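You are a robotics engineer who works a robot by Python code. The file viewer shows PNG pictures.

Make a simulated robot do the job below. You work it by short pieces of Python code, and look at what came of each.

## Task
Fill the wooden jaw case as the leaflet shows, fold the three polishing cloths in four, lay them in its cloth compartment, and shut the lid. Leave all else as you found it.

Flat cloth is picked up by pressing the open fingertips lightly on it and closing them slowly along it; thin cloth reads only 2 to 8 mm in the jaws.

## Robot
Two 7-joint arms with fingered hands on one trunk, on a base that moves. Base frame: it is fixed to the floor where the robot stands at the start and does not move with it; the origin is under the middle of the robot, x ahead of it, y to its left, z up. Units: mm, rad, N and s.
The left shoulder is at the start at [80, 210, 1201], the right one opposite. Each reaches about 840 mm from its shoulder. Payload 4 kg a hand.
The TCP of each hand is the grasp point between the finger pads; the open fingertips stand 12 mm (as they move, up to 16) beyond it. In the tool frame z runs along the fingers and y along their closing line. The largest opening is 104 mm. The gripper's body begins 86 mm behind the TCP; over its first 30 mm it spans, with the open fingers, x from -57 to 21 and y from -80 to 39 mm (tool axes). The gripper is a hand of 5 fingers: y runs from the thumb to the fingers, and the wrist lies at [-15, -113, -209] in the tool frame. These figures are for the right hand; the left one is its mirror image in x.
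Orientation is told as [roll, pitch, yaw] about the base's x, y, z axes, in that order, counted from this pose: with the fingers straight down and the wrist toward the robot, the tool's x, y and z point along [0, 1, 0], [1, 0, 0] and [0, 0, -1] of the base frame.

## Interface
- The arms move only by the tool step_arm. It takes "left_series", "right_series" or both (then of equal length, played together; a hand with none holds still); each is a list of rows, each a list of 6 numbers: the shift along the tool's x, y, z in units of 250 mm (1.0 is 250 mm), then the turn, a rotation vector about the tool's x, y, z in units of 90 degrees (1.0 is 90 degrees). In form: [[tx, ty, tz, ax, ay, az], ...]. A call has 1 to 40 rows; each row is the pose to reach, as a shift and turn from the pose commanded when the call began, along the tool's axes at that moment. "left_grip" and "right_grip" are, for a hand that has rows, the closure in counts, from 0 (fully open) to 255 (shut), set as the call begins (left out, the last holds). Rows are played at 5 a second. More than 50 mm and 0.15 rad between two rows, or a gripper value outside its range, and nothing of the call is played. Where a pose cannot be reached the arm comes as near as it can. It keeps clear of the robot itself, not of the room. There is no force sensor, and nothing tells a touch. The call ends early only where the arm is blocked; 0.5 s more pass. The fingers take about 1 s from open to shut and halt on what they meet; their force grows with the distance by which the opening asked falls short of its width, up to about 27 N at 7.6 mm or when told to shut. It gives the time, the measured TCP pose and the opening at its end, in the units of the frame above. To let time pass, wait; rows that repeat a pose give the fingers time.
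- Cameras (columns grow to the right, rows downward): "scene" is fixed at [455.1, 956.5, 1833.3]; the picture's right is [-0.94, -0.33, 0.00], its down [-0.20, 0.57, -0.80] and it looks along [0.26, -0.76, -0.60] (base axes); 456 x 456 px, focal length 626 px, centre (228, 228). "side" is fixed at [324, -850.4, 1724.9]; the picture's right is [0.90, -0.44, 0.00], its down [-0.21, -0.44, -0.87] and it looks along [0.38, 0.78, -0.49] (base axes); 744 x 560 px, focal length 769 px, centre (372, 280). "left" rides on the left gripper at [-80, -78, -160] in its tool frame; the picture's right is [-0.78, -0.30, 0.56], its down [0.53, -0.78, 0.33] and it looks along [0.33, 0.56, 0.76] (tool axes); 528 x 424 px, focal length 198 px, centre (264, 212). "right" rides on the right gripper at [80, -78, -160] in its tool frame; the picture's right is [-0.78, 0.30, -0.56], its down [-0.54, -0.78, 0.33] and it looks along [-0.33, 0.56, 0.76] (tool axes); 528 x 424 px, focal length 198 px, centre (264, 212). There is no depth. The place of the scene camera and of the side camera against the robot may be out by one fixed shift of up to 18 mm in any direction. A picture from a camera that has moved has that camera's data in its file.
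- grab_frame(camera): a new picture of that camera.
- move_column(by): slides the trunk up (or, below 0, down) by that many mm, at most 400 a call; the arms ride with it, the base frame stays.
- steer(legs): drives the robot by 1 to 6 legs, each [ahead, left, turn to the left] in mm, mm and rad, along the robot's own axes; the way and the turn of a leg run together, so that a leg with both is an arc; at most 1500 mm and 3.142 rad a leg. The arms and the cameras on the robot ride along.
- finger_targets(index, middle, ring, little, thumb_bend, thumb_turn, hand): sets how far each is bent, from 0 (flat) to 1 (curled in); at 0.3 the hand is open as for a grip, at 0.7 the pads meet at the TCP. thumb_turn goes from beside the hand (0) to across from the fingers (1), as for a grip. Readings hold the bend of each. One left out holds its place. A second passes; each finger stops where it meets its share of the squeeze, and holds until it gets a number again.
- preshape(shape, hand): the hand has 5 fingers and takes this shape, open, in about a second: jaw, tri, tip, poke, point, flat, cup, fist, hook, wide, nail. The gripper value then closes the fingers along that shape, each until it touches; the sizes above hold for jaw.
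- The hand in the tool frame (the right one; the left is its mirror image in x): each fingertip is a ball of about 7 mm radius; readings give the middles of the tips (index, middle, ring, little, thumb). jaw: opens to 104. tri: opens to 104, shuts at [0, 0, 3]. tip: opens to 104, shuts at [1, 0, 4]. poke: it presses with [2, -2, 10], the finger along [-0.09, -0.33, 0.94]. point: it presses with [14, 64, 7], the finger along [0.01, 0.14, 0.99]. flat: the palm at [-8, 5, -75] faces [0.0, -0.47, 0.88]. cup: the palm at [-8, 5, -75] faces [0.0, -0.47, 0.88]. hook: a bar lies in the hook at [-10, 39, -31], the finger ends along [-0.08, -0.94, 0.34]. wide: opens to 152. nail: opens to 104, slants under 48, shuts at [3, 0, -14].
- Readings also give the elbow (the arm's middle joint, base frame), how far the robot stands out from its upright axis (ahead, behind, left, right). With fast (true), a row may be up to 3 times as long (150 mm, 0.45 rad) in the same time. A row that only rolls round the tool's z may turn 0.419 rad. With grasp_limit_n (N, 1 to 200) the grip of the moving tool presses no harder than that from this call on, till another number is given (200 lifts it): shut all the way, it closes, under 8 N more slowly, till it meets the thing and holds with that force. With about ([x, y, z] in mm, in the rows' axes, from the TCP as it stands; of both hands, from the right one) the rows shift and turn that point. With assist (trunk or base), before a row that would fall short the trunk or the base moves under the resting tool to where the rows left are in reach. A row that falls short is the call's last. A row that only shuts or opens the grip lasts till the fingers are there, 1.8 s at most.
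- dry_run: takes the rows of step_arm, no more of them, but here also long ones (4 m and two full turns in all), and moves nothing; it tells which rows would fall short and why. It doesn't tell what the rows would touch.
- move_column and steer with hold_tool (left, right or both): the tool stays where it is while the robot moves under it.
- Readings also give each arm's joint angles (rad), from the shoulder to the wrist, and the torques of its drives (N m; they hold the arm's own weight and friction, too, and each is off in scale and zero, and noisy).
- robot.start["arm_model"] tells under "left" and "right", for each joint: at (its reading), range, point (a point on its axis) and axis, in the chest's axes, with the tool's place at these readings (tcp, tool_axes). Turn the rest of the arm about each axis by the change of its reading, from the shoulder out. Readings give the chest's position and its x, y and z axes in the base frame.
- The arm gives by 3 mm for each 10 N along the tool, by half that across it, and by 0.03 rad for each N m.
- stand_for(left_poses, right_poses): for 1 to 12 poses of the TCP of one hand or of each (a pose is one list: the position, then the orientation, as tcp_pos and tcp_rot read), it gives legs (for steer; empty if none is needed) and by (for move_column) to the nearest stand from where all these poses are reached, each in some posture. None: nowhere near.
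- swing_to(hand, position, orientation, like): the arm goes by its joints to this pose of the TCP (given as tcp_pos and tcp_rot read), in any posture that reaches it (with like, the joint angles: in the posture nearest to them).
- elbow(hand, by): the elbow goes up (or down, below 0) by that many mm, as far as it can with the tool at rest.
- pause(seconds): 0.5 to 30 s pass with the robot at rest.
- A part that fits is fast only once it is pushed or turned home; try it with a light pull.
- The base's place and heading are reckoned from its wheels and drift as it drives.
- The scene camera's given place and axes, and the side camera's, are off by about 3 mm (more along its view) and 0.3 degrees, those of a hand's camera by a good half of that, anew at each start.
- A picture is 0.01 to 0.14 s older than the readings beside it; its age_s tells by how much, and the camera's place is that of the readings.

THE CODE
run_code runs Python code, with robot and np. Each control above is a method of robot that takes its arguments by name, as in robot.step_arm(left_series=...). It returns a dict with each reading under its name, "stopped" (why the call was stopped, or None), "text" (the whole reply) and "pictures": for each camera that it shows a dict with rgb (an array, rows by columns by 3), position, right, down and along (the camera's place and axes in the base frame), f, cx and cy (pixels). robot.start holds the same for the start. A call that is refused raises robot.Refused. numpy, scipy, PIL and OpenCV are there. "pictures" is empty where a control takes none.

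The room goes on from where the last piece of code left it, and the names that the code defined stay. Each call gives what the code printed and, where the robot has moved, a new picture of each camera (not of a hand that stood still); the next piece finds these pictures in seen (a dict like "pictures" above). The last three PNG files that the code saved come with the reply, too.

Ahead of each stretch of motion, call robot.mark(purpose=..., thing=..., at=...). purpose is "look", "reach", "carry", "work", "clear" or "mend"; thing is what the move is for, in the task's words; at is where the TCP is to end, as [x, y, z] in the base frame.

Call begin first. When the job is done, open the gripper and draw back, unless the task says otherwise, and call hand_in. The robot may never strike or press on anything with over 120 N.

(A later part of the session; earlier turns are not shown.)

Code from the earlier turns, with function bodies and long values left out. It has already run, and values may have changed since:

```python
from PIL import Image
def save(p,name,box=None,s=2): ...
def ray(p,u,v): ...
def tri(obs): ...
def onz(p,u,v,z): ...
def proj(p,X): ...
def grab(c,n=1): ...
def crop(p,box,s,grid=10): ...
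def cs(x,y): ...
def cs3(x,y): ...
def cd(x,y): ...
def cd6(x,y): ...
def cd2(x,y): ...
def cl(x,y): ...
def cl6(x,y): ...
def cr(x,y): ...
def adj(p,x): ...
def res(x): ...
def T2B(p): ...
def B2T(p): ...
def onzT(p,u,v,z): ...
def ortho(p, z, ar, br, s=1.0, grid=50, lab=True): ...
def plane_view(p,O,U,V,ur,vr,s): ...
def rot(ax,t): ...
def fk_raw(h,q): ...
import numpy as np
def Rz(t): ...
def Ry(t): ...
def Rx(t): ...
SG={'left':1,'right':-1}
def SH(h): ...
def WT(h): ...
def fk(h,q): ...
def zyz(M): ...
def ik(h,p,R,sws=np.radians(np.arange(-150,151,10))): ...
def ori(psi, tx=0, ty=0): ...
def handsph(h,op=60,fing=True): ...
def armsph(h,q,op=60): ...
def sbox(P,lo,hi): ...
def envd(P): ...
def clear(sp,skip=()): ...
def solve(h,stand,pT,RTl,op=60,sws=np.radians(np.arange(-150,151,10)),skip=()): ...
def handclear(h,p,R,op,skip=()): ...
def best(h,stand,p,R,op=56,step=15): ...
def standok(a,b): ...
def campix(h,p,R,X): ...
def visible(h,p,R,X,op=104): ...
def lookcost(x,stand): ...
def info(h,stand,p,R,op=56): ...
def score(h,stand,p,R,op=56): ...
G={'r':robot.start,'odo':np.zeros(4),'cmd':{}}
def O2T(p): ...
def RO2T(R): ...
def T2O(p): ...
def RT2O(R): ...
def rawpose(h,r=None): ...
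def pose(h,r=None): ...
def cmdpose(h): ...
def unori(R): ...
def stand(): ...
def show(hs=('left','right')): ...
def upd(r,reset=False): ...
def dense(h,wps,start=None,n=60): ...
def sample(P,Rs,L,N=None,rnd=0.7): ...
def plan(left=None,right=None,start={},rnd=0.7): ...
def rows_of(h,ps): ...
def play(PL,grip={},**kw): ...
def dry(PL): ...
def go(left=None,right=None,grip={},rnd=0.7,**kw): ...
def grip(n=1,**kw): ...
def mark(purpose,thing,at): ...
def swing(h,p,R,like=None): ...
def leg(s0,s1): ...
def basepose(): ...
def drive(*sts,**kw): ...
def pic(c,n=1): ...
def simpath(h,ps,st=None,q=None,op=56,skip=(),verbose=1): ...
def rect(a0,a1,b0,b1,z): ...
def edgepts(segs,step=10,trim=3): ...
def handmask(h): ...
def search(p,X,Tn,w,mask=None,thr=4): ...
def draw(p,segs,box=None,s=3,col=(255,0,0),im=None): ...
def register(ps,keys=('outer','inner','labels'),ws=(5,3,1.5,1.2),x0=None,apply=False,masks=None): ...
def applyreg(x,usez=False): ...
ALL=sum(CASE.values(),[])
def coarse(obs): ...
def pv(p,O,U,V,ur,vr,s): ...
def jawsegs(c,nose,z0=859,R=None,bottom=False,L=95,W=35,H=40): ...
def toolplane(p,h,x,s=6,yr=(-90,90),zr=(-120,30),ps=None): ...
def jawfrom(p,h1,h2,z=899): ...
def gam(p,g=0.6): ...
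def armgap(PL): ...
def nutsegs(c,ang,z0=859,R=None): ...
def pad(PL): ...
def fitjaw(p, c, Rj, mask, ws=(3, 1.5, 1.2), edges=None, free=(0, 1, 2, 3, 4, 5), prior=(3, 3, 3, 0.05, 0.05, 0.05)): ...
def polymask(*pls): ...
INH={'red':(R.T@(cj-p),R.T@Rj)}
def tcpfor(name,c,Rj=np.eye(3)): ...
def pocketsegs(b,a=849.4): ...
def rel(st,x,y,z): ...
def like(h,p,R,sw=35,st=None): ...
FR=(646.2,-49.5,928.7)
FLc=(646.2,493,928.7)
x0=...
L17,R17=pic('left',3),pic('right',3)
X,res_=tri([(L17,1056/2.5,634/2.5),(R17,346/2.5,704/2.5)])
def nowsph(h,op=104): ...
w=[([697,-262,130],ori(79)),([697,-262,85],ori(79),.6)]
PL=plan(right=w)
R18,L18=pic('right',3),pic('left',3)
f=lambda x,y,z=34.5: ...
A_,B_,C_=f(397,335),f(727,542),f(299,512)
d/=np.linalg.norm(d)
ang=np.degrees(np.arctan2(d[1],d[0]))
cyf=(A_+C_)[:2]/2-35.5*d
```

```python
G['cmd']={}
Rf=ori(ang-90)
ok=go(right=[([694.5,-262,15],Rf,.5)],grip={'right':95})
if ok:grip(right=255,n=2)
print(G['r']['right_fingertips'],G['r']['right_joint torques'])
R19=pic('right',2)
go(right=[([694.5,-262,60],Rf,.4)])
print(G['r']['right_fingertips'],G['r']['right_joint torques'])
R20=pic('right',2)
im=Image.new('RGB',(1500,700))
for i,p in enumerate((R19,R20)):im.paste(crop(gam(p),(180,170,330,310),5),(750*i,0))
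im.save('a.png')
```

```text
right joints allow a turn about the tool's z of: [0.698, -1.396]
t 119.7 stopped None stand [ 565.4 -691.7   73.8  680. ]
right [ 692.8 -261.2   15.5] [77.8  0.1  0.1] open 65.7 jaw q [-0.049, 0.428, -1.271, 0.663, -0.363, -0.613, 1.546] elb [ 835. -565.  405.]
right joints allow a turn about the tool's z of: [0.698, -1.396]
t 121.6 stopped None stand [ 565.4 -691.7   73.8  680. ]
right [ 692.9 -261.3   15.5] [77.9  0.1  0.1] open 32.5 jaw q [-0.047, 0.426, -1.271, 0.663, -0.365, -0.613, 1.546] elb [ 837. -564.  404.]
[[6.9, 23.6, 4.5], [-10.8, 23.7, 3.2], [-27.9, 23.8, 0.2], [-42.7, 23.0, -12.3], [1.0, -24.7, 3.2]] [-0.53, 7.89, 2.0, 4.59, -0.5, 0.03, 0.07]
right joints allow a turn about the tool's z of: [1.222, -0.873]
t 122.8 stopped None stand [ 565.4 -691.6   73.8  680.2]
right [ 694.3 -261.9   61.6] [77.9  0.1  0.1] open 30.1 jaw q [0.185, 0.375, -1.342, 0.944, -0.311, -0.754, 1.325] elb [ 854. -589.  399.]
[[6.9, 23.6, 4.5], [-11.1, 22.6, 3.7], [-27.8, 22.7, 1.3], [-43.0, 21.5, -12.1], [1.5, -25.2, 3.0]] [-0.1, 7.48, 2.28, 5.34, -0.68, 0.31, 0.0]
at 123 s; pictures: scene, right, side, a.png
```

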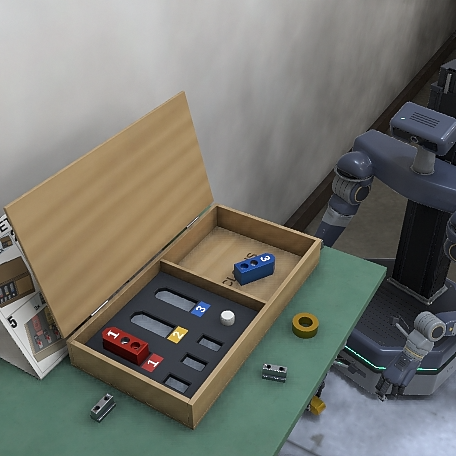

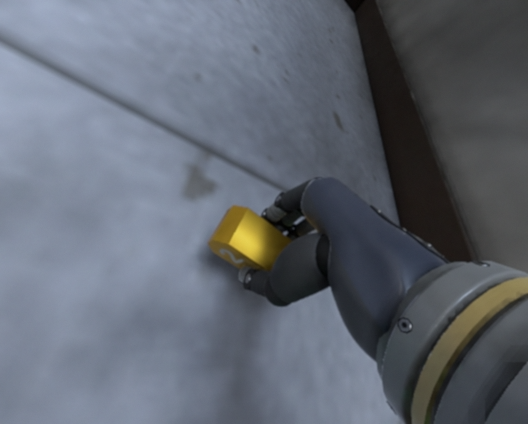

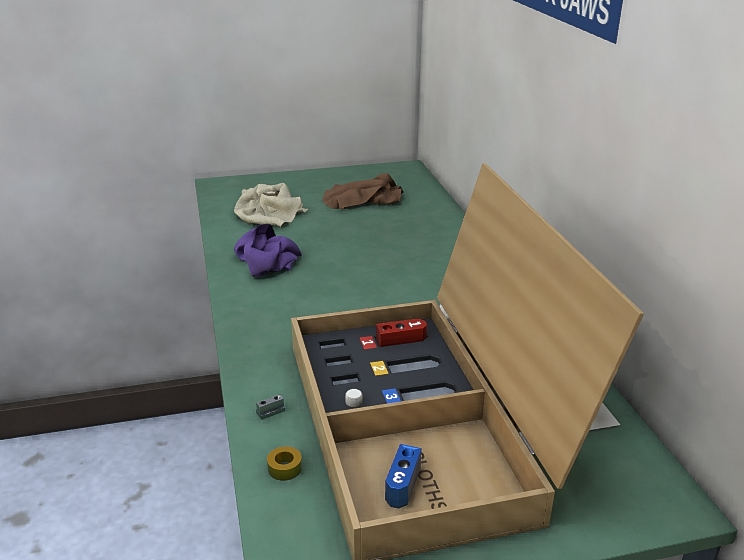

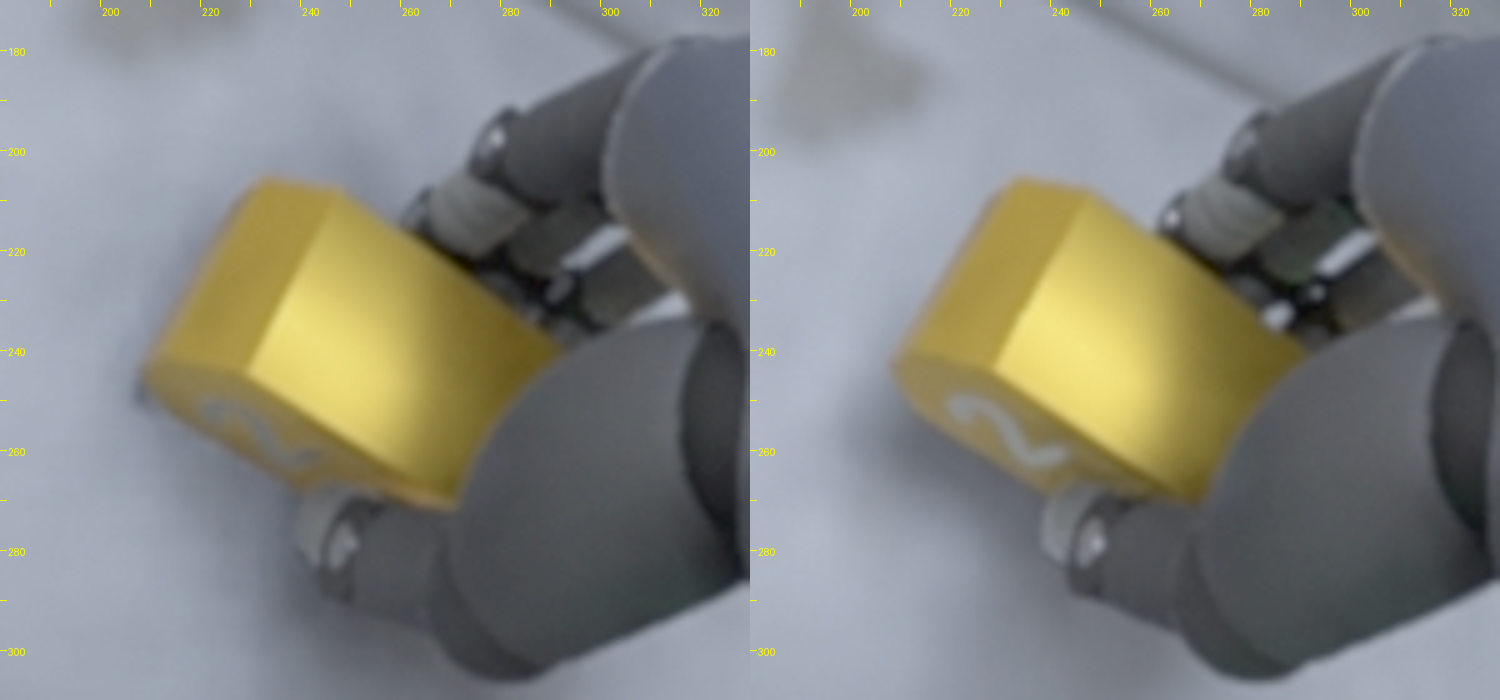

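```python
mark('mend','jaw 2 (yellow)',[562,-45,875])
PL=plan(right=[([685,-250,450],ori(85),.7)]);simpath('right',PL['right'],op=40);play(PL);show(['right'])
upd(robot.move_column(by=260),True);upd(robot.move_column(by=240),True);show()
w=[([562,-45,935],ori(90),.6),([562,-45,890],ori(90),.4)]
PL=plan(right=w);simpath('right',PL['right'],op=40);print(armgap(PL));dry(PL)
```

```text
right rows 15 clear (238.9, 'wall', 35, 10) margin (0.2, 6, 14) end sw 39 [ 0.15  0.85 -0.99  1.87  0.31 -1.81  0.82]
right joints allow a turn about the tool's z of: [0.349, -3.665]
t 126.3 stopped None stand [ 566.4 -692.8   73.8  681.2]
right [ 684.9 -249.7  450.1] [84.6  0.1  0.1] open 30.0 jaw q [0.155, 0.871, -1.019, 1.862, 0.33, -1.801, 0.853] elb [ 899. -481.  479.]
t 133.5 stopped None stand [ 565.3 -690.9   73.8 1178.8]
left [ 450.3 -244.3  803.9] [70.8  0.  -0.1] open 48.8 tri q [1.81, 0.607, -2.002, 2.089, 0.335, -1.161, 0.367] elb [ 207. -570.  936.]
right [ 683.6 -248.7  948.2] [84.6  0.2  0. ] open 29.8 jaw q [0.159, 0.876, -1.026, 1.862, 0.335, -1.799, 0.859] elb [ 900. -482.  980.]
right rows 14 clear (20.0, 'table', 0, 13) margin (0.22, 6, 0) end sw 42 [-0.46  1.21 -0.79  0.59  0.35 -1.12  0.66]
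[123, 121, 122, 127, 134, 141, 145, 146, 150, 157, 154, 146, 139, 137]
['every row is in reach']
at 134 s; pictures: scene, right, left, side
```

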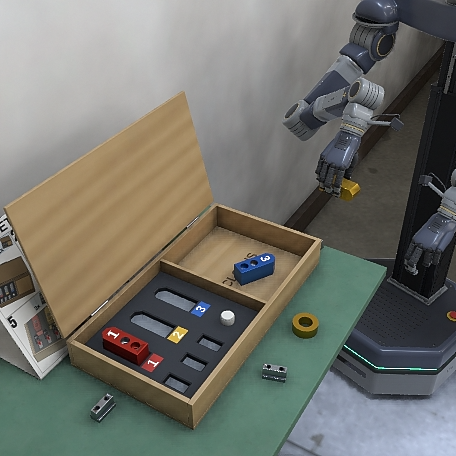

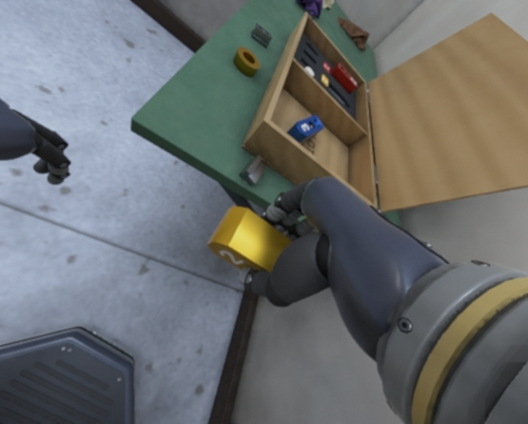

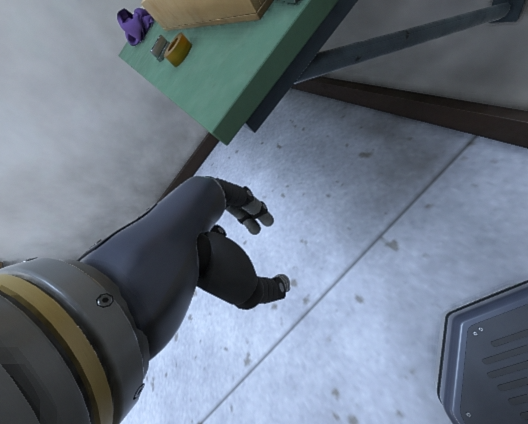

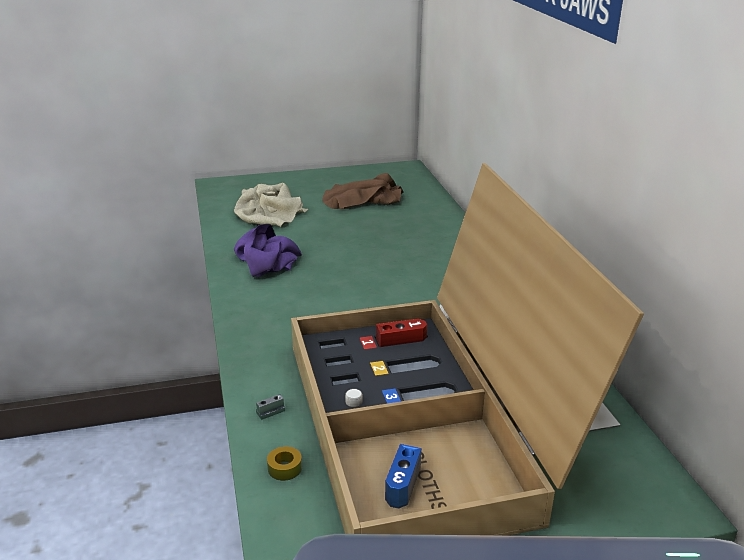

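```python
w=[([560,-45,938],ori(90),.6),([560,-45,885],ori(90),.5),([560,-45,874.5],ori(90),.2)]
ok=go(right=w)
R21=pic('right',2)
print(G['r']['right_fingertips'])
if ok and G['r']['right_opening']>20:grip(right=100)
```

```text
right joints allow a turn about the tool's z of: [0.524, -0.873]
t 137.1 stopped None stand [ 564.6 -689.3   73.8 1179.6]
right [559.3 -45.5 876. ] [90.1 -0.3  0.2] open 29.8 jaw q [-0.449, 1.215, -0.897, 0.586, 0.415, -1.079, 0.71] elb [ 759. -399. 1063.]
[[6.0, 22.7, 3.7], [-11.1, 22.6, 3.7], [-27.9, 22.5, -0.3], [-41.9, 20.3, -12.2], [0.4, -25.6, 2.4]]
right joints allow a turn about the tool's z of: [0.524, -0.873]
t 139.3 stopped None stand [ 564.5 -689.7   73.8 1179.6]
right [559.1 -46.6 877.3] [90.1 -0.3  0.1] open 64.6 jaw q [-0.443, 1.21, -0.897, 0.597, 0.414, -1.084, 0.712] elb [ 762. -396. 1061.]
at 139 s; pictures: scene, right, side
```

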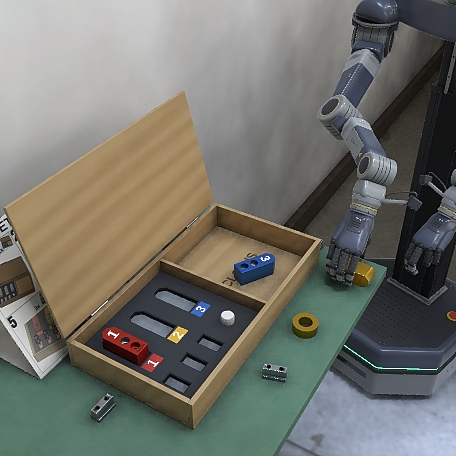

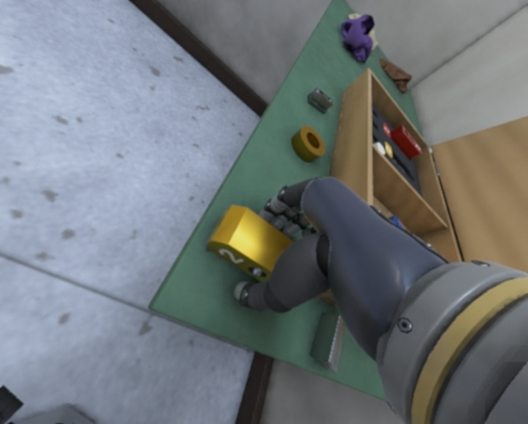

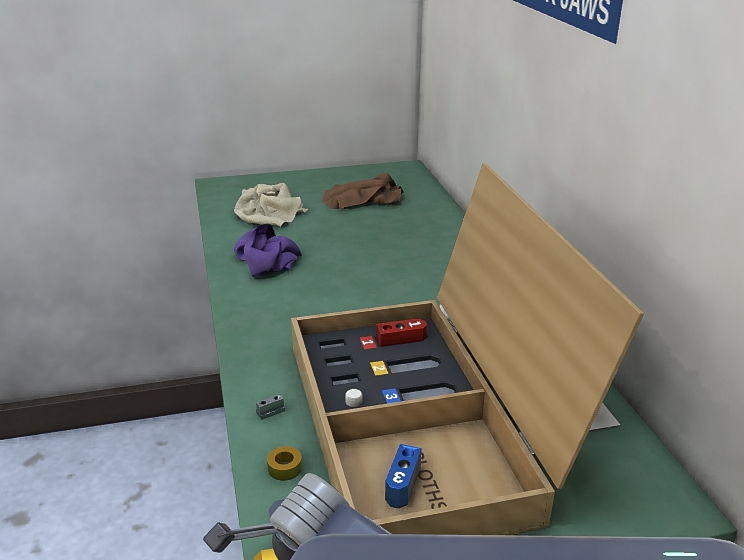

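```python
R22,L22=pic('right',3),pic('left',3)
f=lambda u,v,z=893.5:onzT(R22,u,v,z)
Ysd=Rz(np.pi)@Rx(np.radians(-90))   # jaw axes when on its side
print('top normal',Ysd[:,2],'nose',Ysd[:,0])
cy3=np.array([559.5,-45.5,876.3])
pY,RY=np.array([559.5,-48.5,877.5]),ori(0,0,60)
INH['yel']=(RY.T@(cy3-pY),RY.T@Ysd)
pU,RU=tcpfor('yel',[568,35,879],Rz(np.radians(325)));print(pU,unori(RU))
wr=[([559,-46,940],ori(90)),([700,-170,975],ori(125,0,-10))]
wl=[([440,-260,900],ori(45,0,20)),([520,-170,950],ori(5,0,55)),([559.5,-95,920],RY,.7)]
PL=pad({**plan(left=wl),**plan(right=wr)});PL['left']=[cmdpose('left')]*3+PL['left'];PL=pad(PL)
q=simpath('left',PL['left'],op=104);simpath('right',PL['right'],op=60);print(armgap(PL));dry(PL)
wl2=[(pY,RY,.5),(pY+[0,5,45],RY,.5),((pY+pU)/2+[0,0,55],ori(70,0,15)),(pU+[0,0,40],RU),(pU,RU,.4)]
P2=plan(left=wl2,start={'left':PL['left'][-1]});simpath('left',P2['left'],q=q,op=100,verbose=2)
```

```text
top normal [-0. -1.  0.] nose [-1.  0.  0.]
[567.312  34.017 882.   ] [145.   0. -30.]
left rows 19 clear (39.4, 'case', 3, 18) margin (0.1, 1, 0) end sw 84 [ 1.09  1.23 -1.89  1.87  0.12 -0.48 -0.08]
right rows 19 clear (18.0, 'table', 0, 0) margin (0.56, 4, 0) end sw 48 [ 0.24  1.09 -0.99  1.56  0.79 -1.44  0.03]
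[141, 157, 162, 157, 156, 158, 171, 183, 182, 166, 149, 133, 118, 104, 90, 76, 66, 59, 56]
['every row is in reach']
0 [560. -90. 915.] [-0.  0. 60.] 84 [ 1.08  1.22 -1.89  1.84  0.11 -0.46 -0.08] (36.6, 'case', 3)
1 [560. -75. 902.] [-0.  0. 60.] 84 [ 1.06  1.2  -1.89  1.77  0.1  -0.41 -0.08] (26.9, 'table', 0)
2 [560. -60. 888.] [-0.  0. 60.] 84 [ 1.03  1.18 -1.89  1.68  0.08 -0.36 -0.07] (12.4, 'table', 0)
3 [560. -48. 886.] [-0.  0. 60.] 84 [ 1.01  1.18 -1.87  1.64  0.12 -0.33 -0.11] (10.8, 'table', 0)
4 [560. -45. 905.] [-0.  0. 60.] 87 [ 0.99  1.25 -1.87  1.66  0.17 -0.35 -0.09] (16.4, 'case', 4)
5 [560. -43. 921.] [ 3. -1. 59.] 87 [ 0.98  1.28 -1.83  1.68  0.25 -0.4  -0.1 ] (17.1, 'case', 4)
6 [560. -39. 924.] [12. -5. 55.] 84 [ 0.95  1.26 -1.78  1.69  0.29 -0.51 -0.06] (18.7, 'case', 1)
7 [560. -36. 925.] [20. -7. 51.] 81 [ 0.91  1.24 -1.73  1.68  0.32 -0.62  0.  ] (18.3, 'case', 1)
8 [561. -33. 926.] [27. -9. 47.] 78 [ 0.86  1.21 -1.66  1.66  0.34 -0.74  0.06] (19.1, 'case', 1)
9 [561. -29. 927.] [33. -9. 42.] 75 [ 0.81  1.2  -1.6   1.63  0.37 -0.84  0.12] (21.0, 'case', 1)
10 [561. -26. 928.] [39. -9. 38.] 72 [ 0.76  1.18 -1.53  1.6   0.4  -0.95  0.17] (23.6, 'case', 1)
11 [562. -23. 930.] [45. -8. 34.] 72 [ 0.71  1.2  -1.5   1.55  0.44 -1.03  0.27] (26.9, 'case', 1)
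12 [562. -19. 931.] [51. -7. 29.] 72 [ 0.66  1.23 -1.46  1.5   0.49 -1.1   0.35] (30.6, 'case', 1)
13 [562. -16. 932.] [56. -6. 25.] 72 [ 0.61  1.25 -1.43  1.44  0.54 -1.16  0.43] (34.8, 'case', 1)
14 [563. -13. 933.] [61. -4. 21.] 72 [ 0.57  1.28 -1.4   1.37  0.59 -1.22  0.5 ] (39.3, 'case', 1)
15 [563.  -9. 934.] [67. -1. 17.] 72 [ 0.52  1.31 -1.38  1.29  0.65 -1.27  0.56] (44.1, 'case', 1)
16 [564.  -6. 934.] [73. -1. 14.] 72 [ 0.5   1.32 -1.37  1.25  0.67 -1.29  0.66] (49.7, 'case', 1)
17 [564.  -2. 933.] [80. -3. 10.] 72 [ 0.51  1.31 -1.37  1.25  0.64 -1.29  0.8 ] (56.3, 'case', 1)
18 [564.   2. 932.] [86. -5.  6.] 72 [ 0.51  1.3  -1.38  1.26  0.6  -1.3   0.94] (58.0, 'table', 6)
19 [565.   5. 931.] [92. -6.  2.] 69 [ 0.5   1.26 -1.34  1.26  0.53 -1.32  1.06] (55.5, 'table', 6)
20 [565.   9. 930.] [99. -7. -2.] 66 [ 0.49  1.23 -1.3   1.26  0.47 -1.34  1.17] (53.5, 'table', 6)
21 [565.  12. 929.] [105.  -8.  -6.] 63 [ 0.47  1.19 -1.26  1.25  0.4  -1.37  1.29] (52.0, 'table', 6)
22 [566.  16. 928.] [111.  -8. -11.] 60 [ 0.45  1.16 -1.21  1.24  0.34 -1.39  1.4 ] (50.4, 'case', 6)
23 [566.  20. 926.] [118.  -7. -15.] 57 [ 0.43  1.12 -1.17  1.23  0.27 -1.42  1.51] (43.9, 'case', 6)
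24 [566.  23. 925.] [124.  -6. -19.] 54 [ 0.4   1.09 -1.12  1.22  0.21 -1.44  1.62] (37.8, 'case', 6)
25 [567.  27. 924.] [131.  -5. -23.] 54 [ 0.39  1.09 -1.12  1.2   0.19 -1.46  1.76] (32.3, 'case', 6)
26 [567.  31. 923.] [138.  -2. -27.] 54 [ 0.37  1.09 -1.12  1.17  0.18 -1.47  1.89] (27.3, 'case', 6)
27 [567.  34. 918.] [144.  -0. -30.] 54 [ 0.35  1.09 -1.12  1.15  0.17 -1.48  2.  ] (24.0, 'case', 6)
28 [567.  34. 903.] [145.   0. -30.] 54 [ 0.35  1.06 -1.13  1.13  0.15 -1.45  2.04] (23.4, 'case', 6)
29 [567.  34. 888.] [145.   0. -30.] 54 [ 0.35  1.04 -1.14  1.11  0.14 -1.42  2.06] (13.6, 'table', 3)
30 [567.  34. 882.] [145.   0. -30.] 54 [ 0.34  1.03 -1.15  1.1   0.13 -1.41  2.06] (8.0, 'table', 3)
left rows 31 clear (8.0, 'table', 3, 30) margin (0.53, 6, 27) end sw 54 [ 0.34  1.03 -1.15  1.1   0.13 -1.41  2.06]
at 139 s; pictures: scene, side
```

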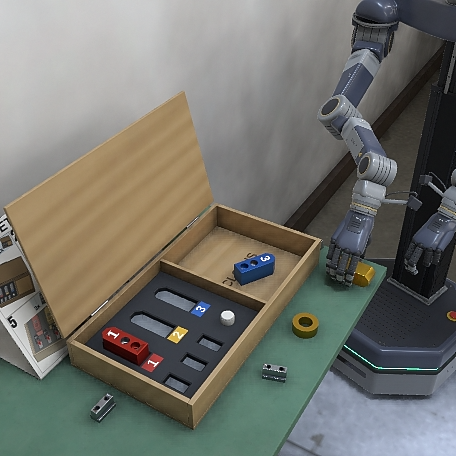

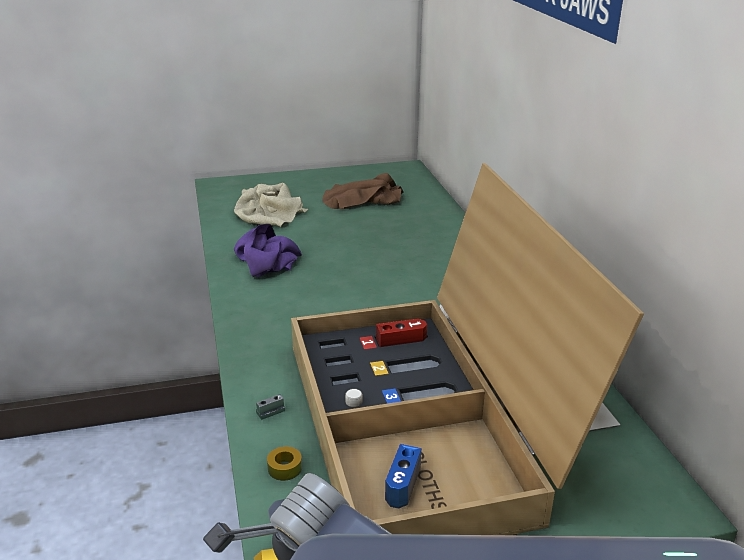

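```python
wr=[([559,-46,940],ori(90)),([725,-165,985],ori(140,0,-15))]
PL=pad({**plan(left=wl),**plan(right=wr)});PL['left']=[cmdpose('left')]*3+PL['left'];PL=pad(PL)
simpath('right',PL['right'],op=60);print(armgap(PL))
mark('mend','jaw 2 (yellow)',pY)
play(PL,{'left':0});show()
L23,R23,S23=pic('left',3),pic('right',3),pic('scene',3)
sg=jawsegs(cy3,0,cy3[2]-20,R=Ysd,bottom=True,W=34.5)
draw(gam(L23),sg+ALL,(180,130,380,330),6).save('a.png');draw(gam(R23),sg+ALL,(60,110,330,330),4).save('b.png')
print(G['r']['left_fingertips'])
```

```text
right rows 19 clear (18.4, 'table', 0, 0) margin (0.56, 4, 0) end sw 48 [ 0.33  1.11 -0.98  1.54  0.95 -1.39 -0.33]
[141, 157, 164, 159, 156, 162, 174, 194, 195, 181, 164, 148, 133, 119, 106, 93, 86, 77, 74]
left joints allow a turn about the tool's z of: [0.524, -0.873] | right joints allow a turn about the tool's z of: [1.745, -2.443]
t 144.3 stopped None stand [ 566.2 -690.1   73.8 1179.2]
left [558.9 -93.8 921.6] [ 0.3 -0.3 60.2] open 97.0 tri q [1.127, 1.122, -1.815, 1.866, 0.255, -0.49, -0.328] elb [ 168. -391. 1055.]
right [ 723.5 -166.5  987.4] [140.3  -0.1 -15.2] open 64.6 jaw q [0.298, 1.082, -0.923, 1.543, 0.916, -1.428, -0.358] elb [ 945. -468. 1030.]
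[[-8.5, 57.9, 2.3], [7.7, 58.5, 3.7], [24.9, -7.3, -55.4], [36.9, -8.1, -59.9], [0.4, -58.4, 2.0]]
at 148 s; pictures: scene, right, left, side, a.png, b.png
```

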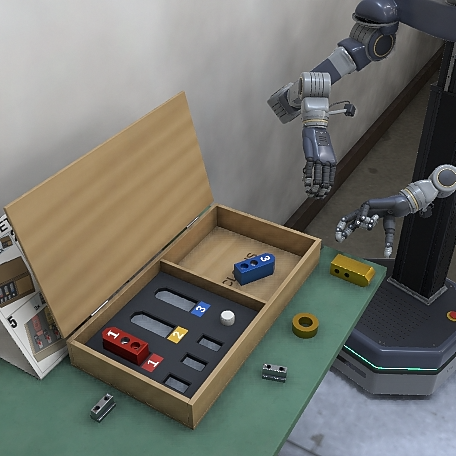

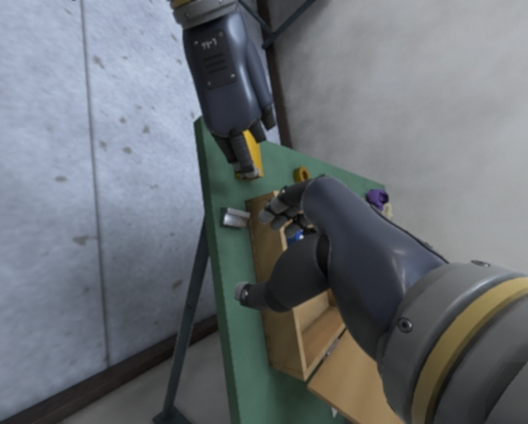

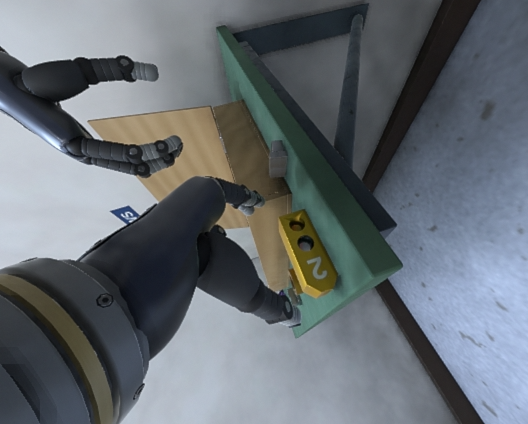

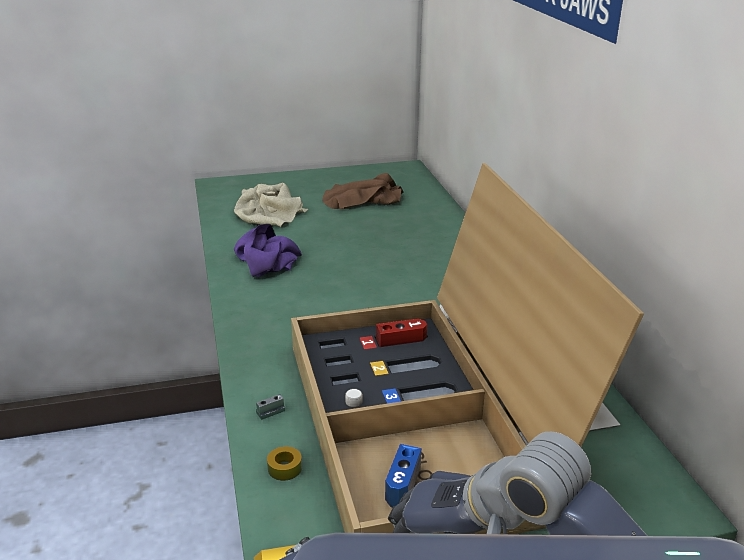

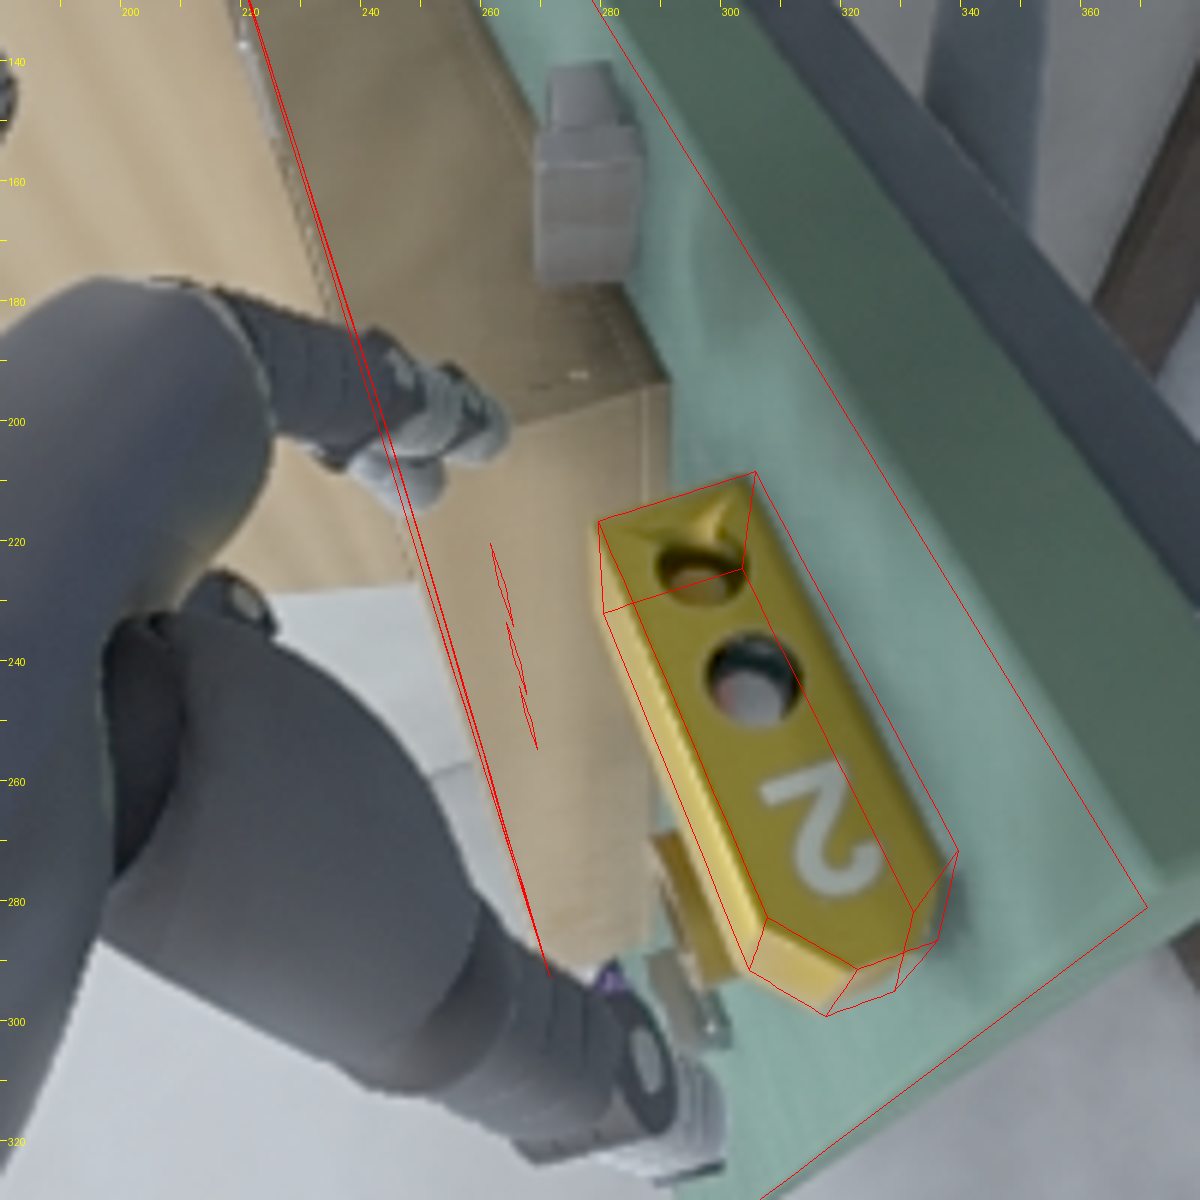

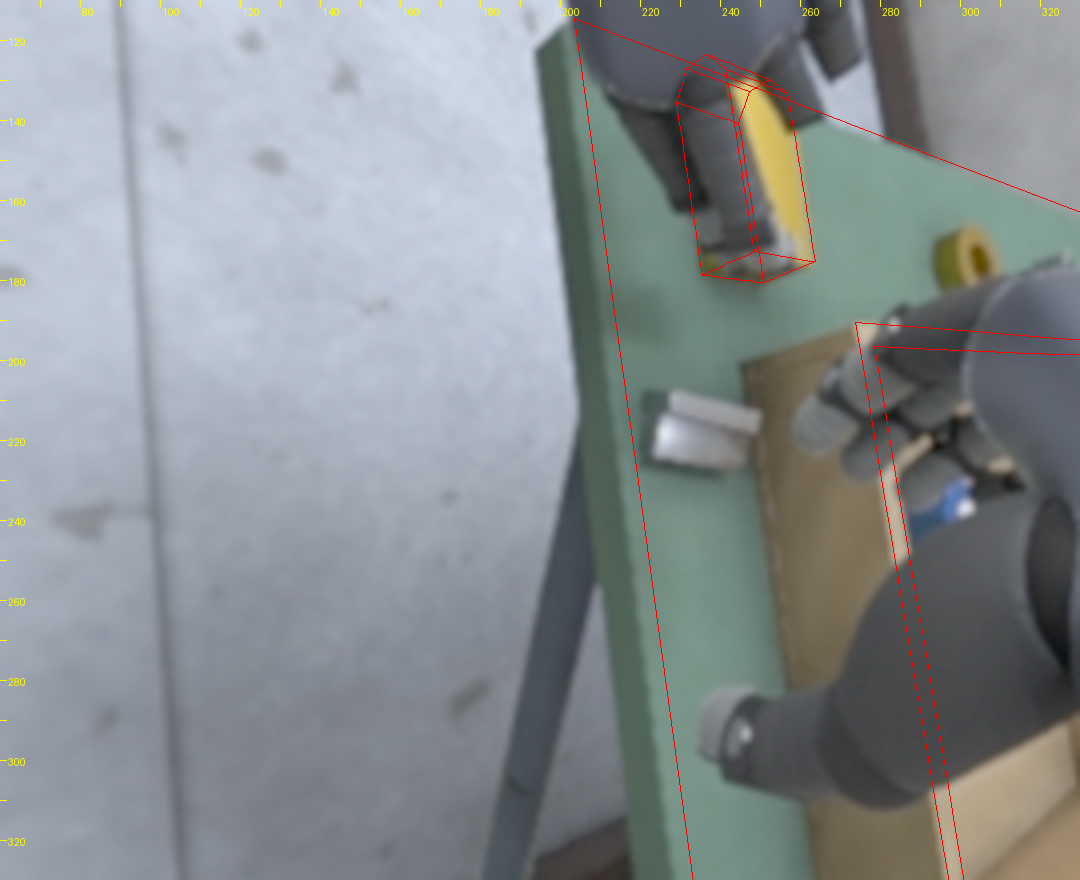

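```python
G['cmd'].pop('left')
ok=go(left=[(pY+[0,-17,12],RY,.5),(pY+[0,0,0.5],RY,.25)])
if ok:grip(left=255,n=2)
print(G['r']['left_fingertips'])
L24=pic('left',3)
draw(gam(L24),sg,(180,150,360,330),6).save('a.png')
```

```text
left joints allow a turn about the tool's z of: [0.698, -0.873]
t 151.8 stopped None stand [ 566.2 -690.3   73.8 1179.2]
left [559.  -48.4 877.4] [-0.7  0.7 59.8] open 97.0 tri q [1.028, 1.087, -1.813, 1.618, 0.251, -0.339, -0.346] elb [ 188. -374. 1043.]
left joints allow a turn about the tool's z of: [0.698, -0.873]
t 153.0 stopped None stand [ 566.4 -690.2   73.8 1179.2]
left [558.7 -48.2 877.5] [-0.5  0.6 59.8] open 99.1 tri q [1.03, 1.086, -1.813, 1.618, 0.251, -0.339, -0.346] elb [ 188. -374. 1043.]
[[-7.2, 55.7, 4.1], [9.0, 49.4, 4.1], [24.8, -7.2, -55.0], [35.9, -8.2, -61.3], [0.2, -59.6, 0.1]]
at 153 s; pictures: scene, left, side, a.png
```

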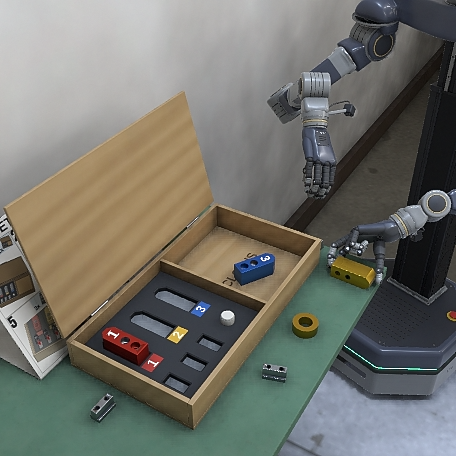

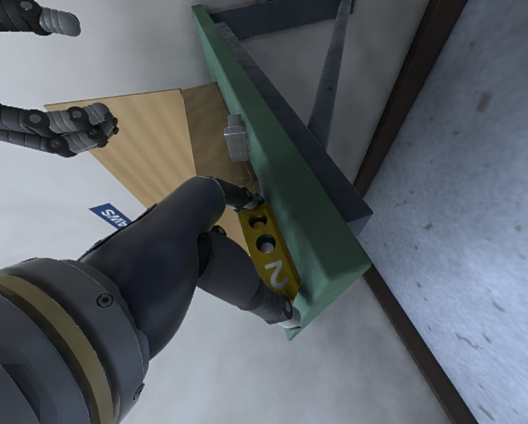

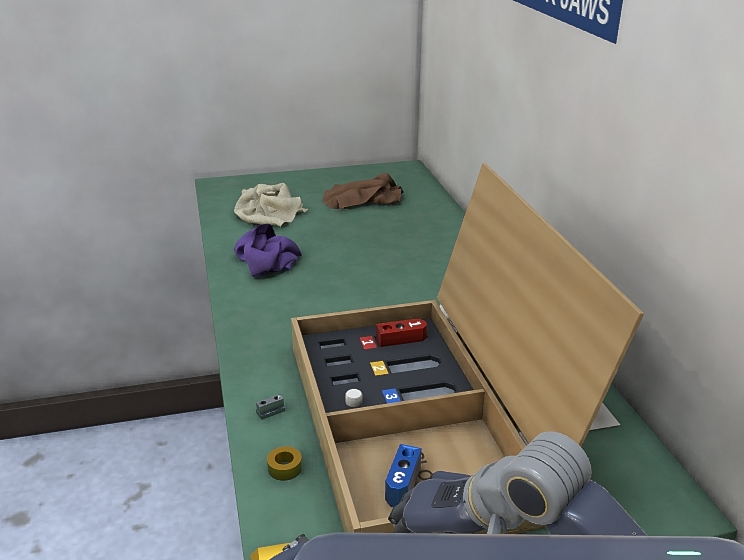

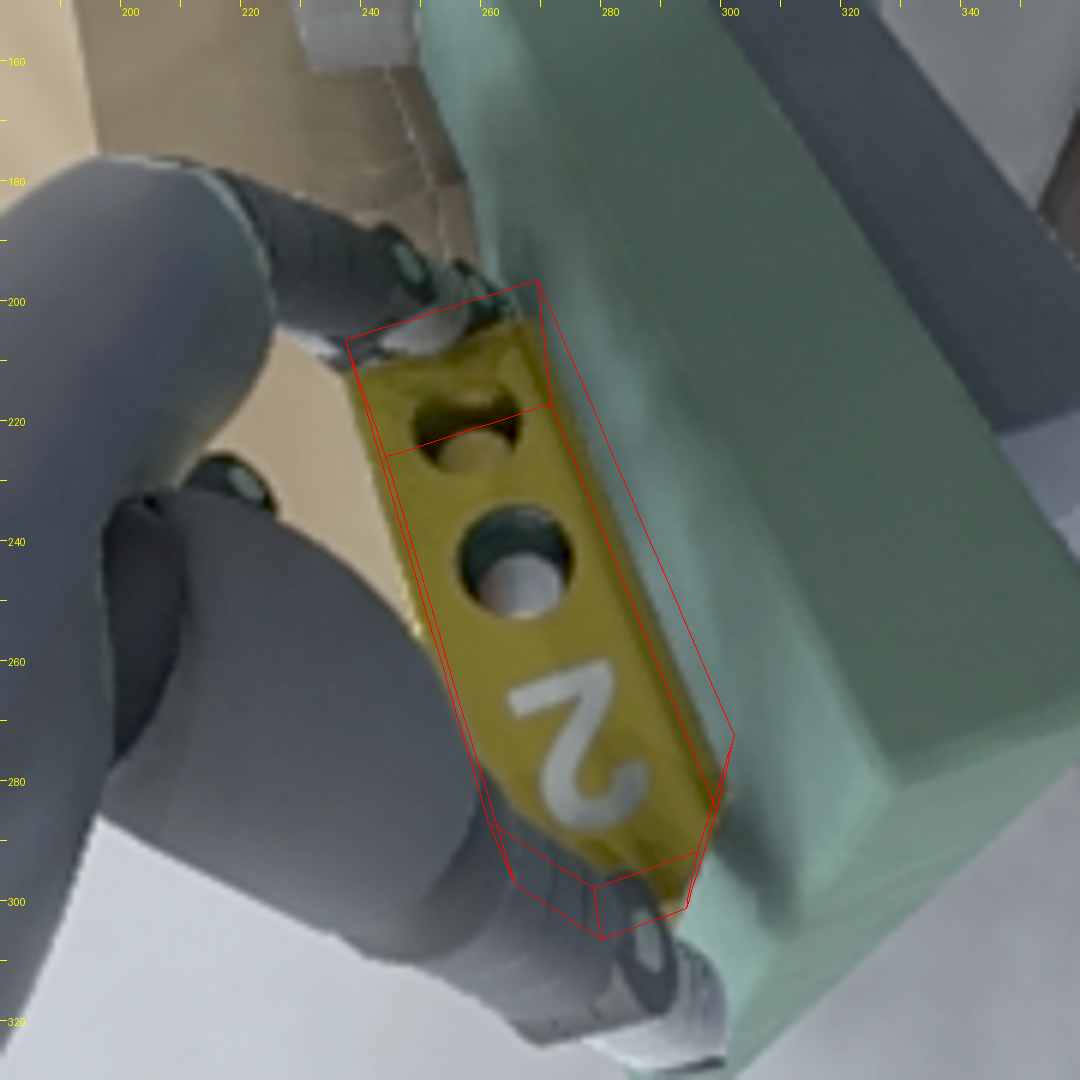

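```python
S24=pic('scene',3)
go(left=[(pY+[0,8,25],RY,.2)])
print(G['r']['left_fingertips'])
L25,S25,R25=pic('left',3),pic('scene',3),pic('right',3)
im=Image.new('RGB',(1500,1400))
im.paste(crop(S24,(315,215,405,300),8),(0,0));im.paste(crop(S25,(315,215,405,300),8),(750,0));im.paste(crop(gam(L25),(200,170,340,330),4.3),(0,700));im.paste(crop(gam(R25),(190,90,320,230),5),(750,700));im.save('a.png')
```

```text
left joints allow a turn about the tool's z of: [0.524, -0.873]
t 154.4 stopped None stand [ 566.9 -688.8   73.8 1179.9]
left [559.4 -39.5 899.5] [-0.5  0.6 59.7] open 94.1 tri q [1.007, 1.176, -1.799, 1.635, 0.328, -0.354, -0.328] elb [ 184. -363. 1070.]
[[-8.7, 54.9, 4.1], [7.6, 51.1, 3.9], [25.3, -5.2, -65.1], [37.0, -5.5, -70.2], [0.2, -58.1, 1.9]]
at 154 s; pictures: scene, left, side, a.png
```

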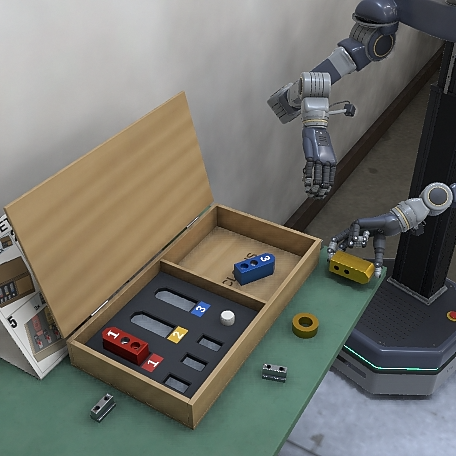

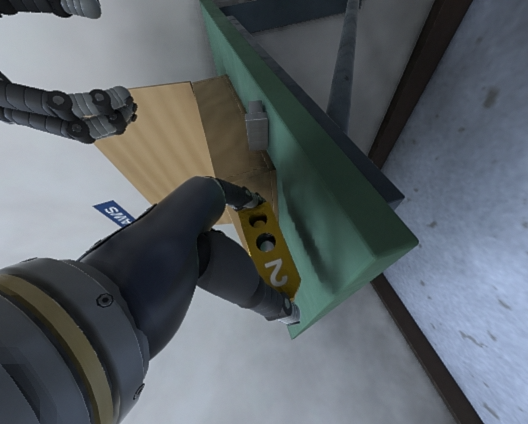

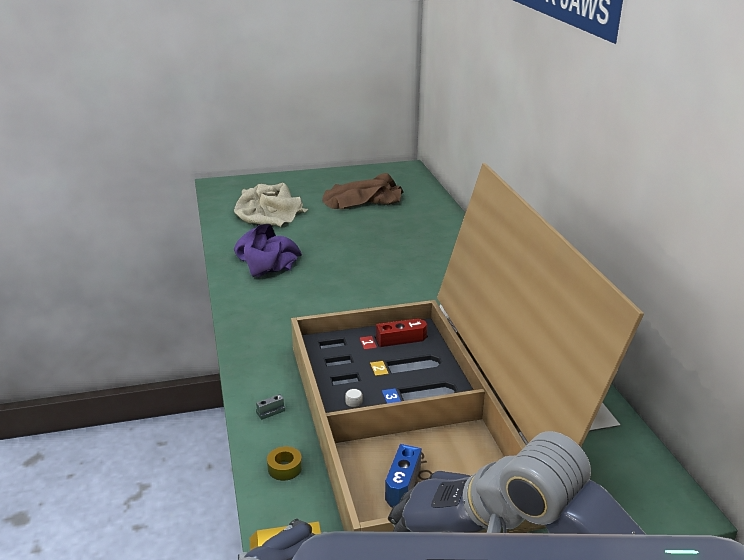

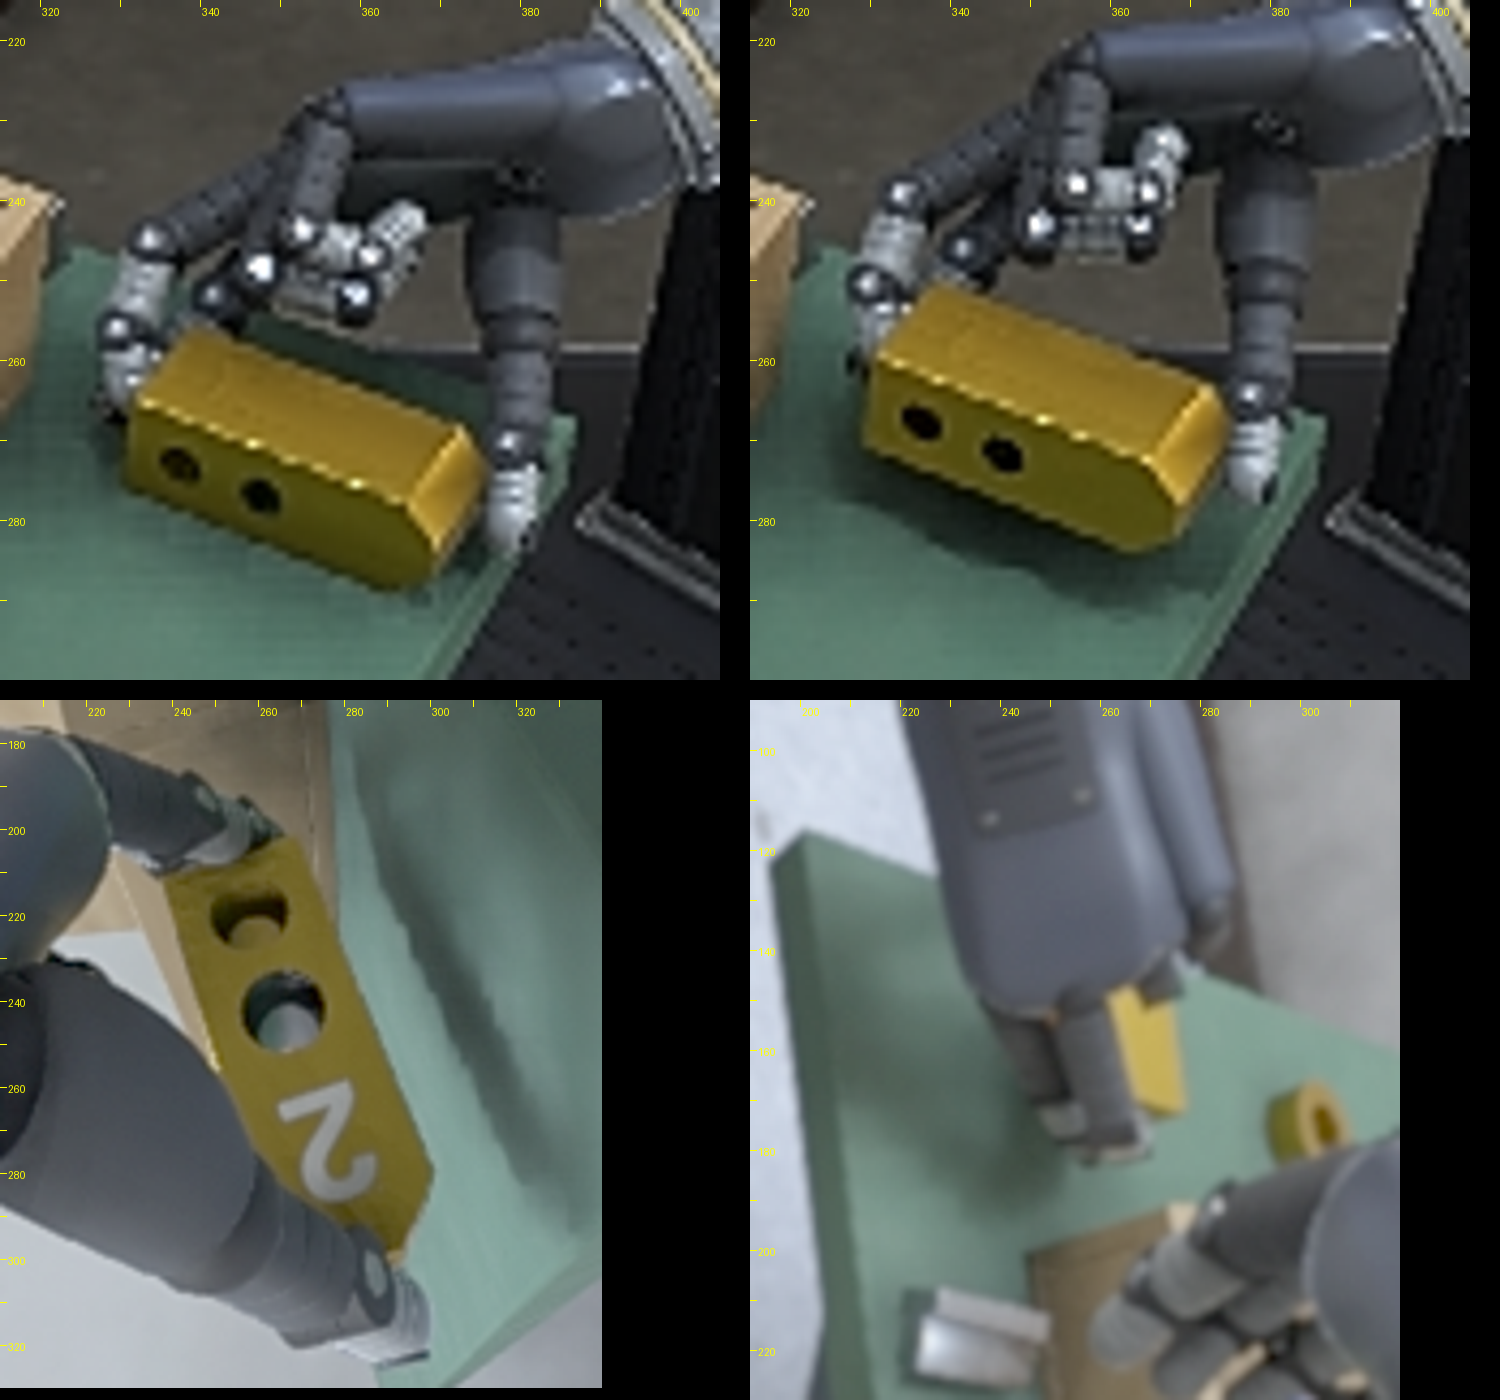

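```python
pU2=pU+[2,5,0]
wl2=[([562,-15,912],ori(25,0,45),.8),([566,15,915],ori(75,0,10),.8),(pU2+[0,0,22],RU,.8)]
PL=plan(left=wl2);simpath('left',PL['left'],op=100);print(armgap(PL))
play(PL);show(['left']);print(G['r']['left_fingertips'])
L26,S26,D26=pic('left',3),pic('scene',3),pic('side',3)
p,R=pose('left');t,Rr=INH['yel'];cj,Rj=p+R@t,R@Rr;sg=jawsegs(cj,0,cj[2]-20,R=Rj,bottom=True,W=34.5);print(cj)
im=Image.new('RGB',(1500,1400))
im.paste(draw(S26,sg,(285,245,375,330),8),(0,0));im.paste(draw(D26,sg,(235,470,330,560),7),(750,0));im.paste(draw(gam(L26),sg,(200,170,340,330),4.3),(0,700));im.save('a.png')
```

```text
left rows 29 clear (10.6, 'case', 5, 2) margin (0.6, 6, 28) end sw 69 [ 0.39  1.2  -1.37  1.11  0.36 -1.41  2.17]
[94, 95, 95, 94, 91, 89, 84, 67, 51, 36, 24, 18, 18, 21, 31, 38, 41, 45, 49, 55, 60, 66, 65, 60, 56, 51, 46, 42, 40]
left joints allow a turn about the tool's z of: [3.142, -1.222]
t 160.6 stopped None stand [ 567.9 -689.6   73.8 1179.9]
left [568.8  38.5 901.9] [144.7   0.  -29.4] open 95.3 tri q [0.29, 0.998, -0.956, 1.103, 0.028, -1.447, 1.936] elb [ 370. -313. 1008.]
[[-8.7, 54.9, 4.1], [10.4, 52.6, 5.0], [25.5, -4.0, -65.7], [37.0, -5.5, -70.2], [0.7, -53.0, 3.1]]
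[569.497  39.457 898.887]
at 161 s; pictures: scene, left, side, a.png
```

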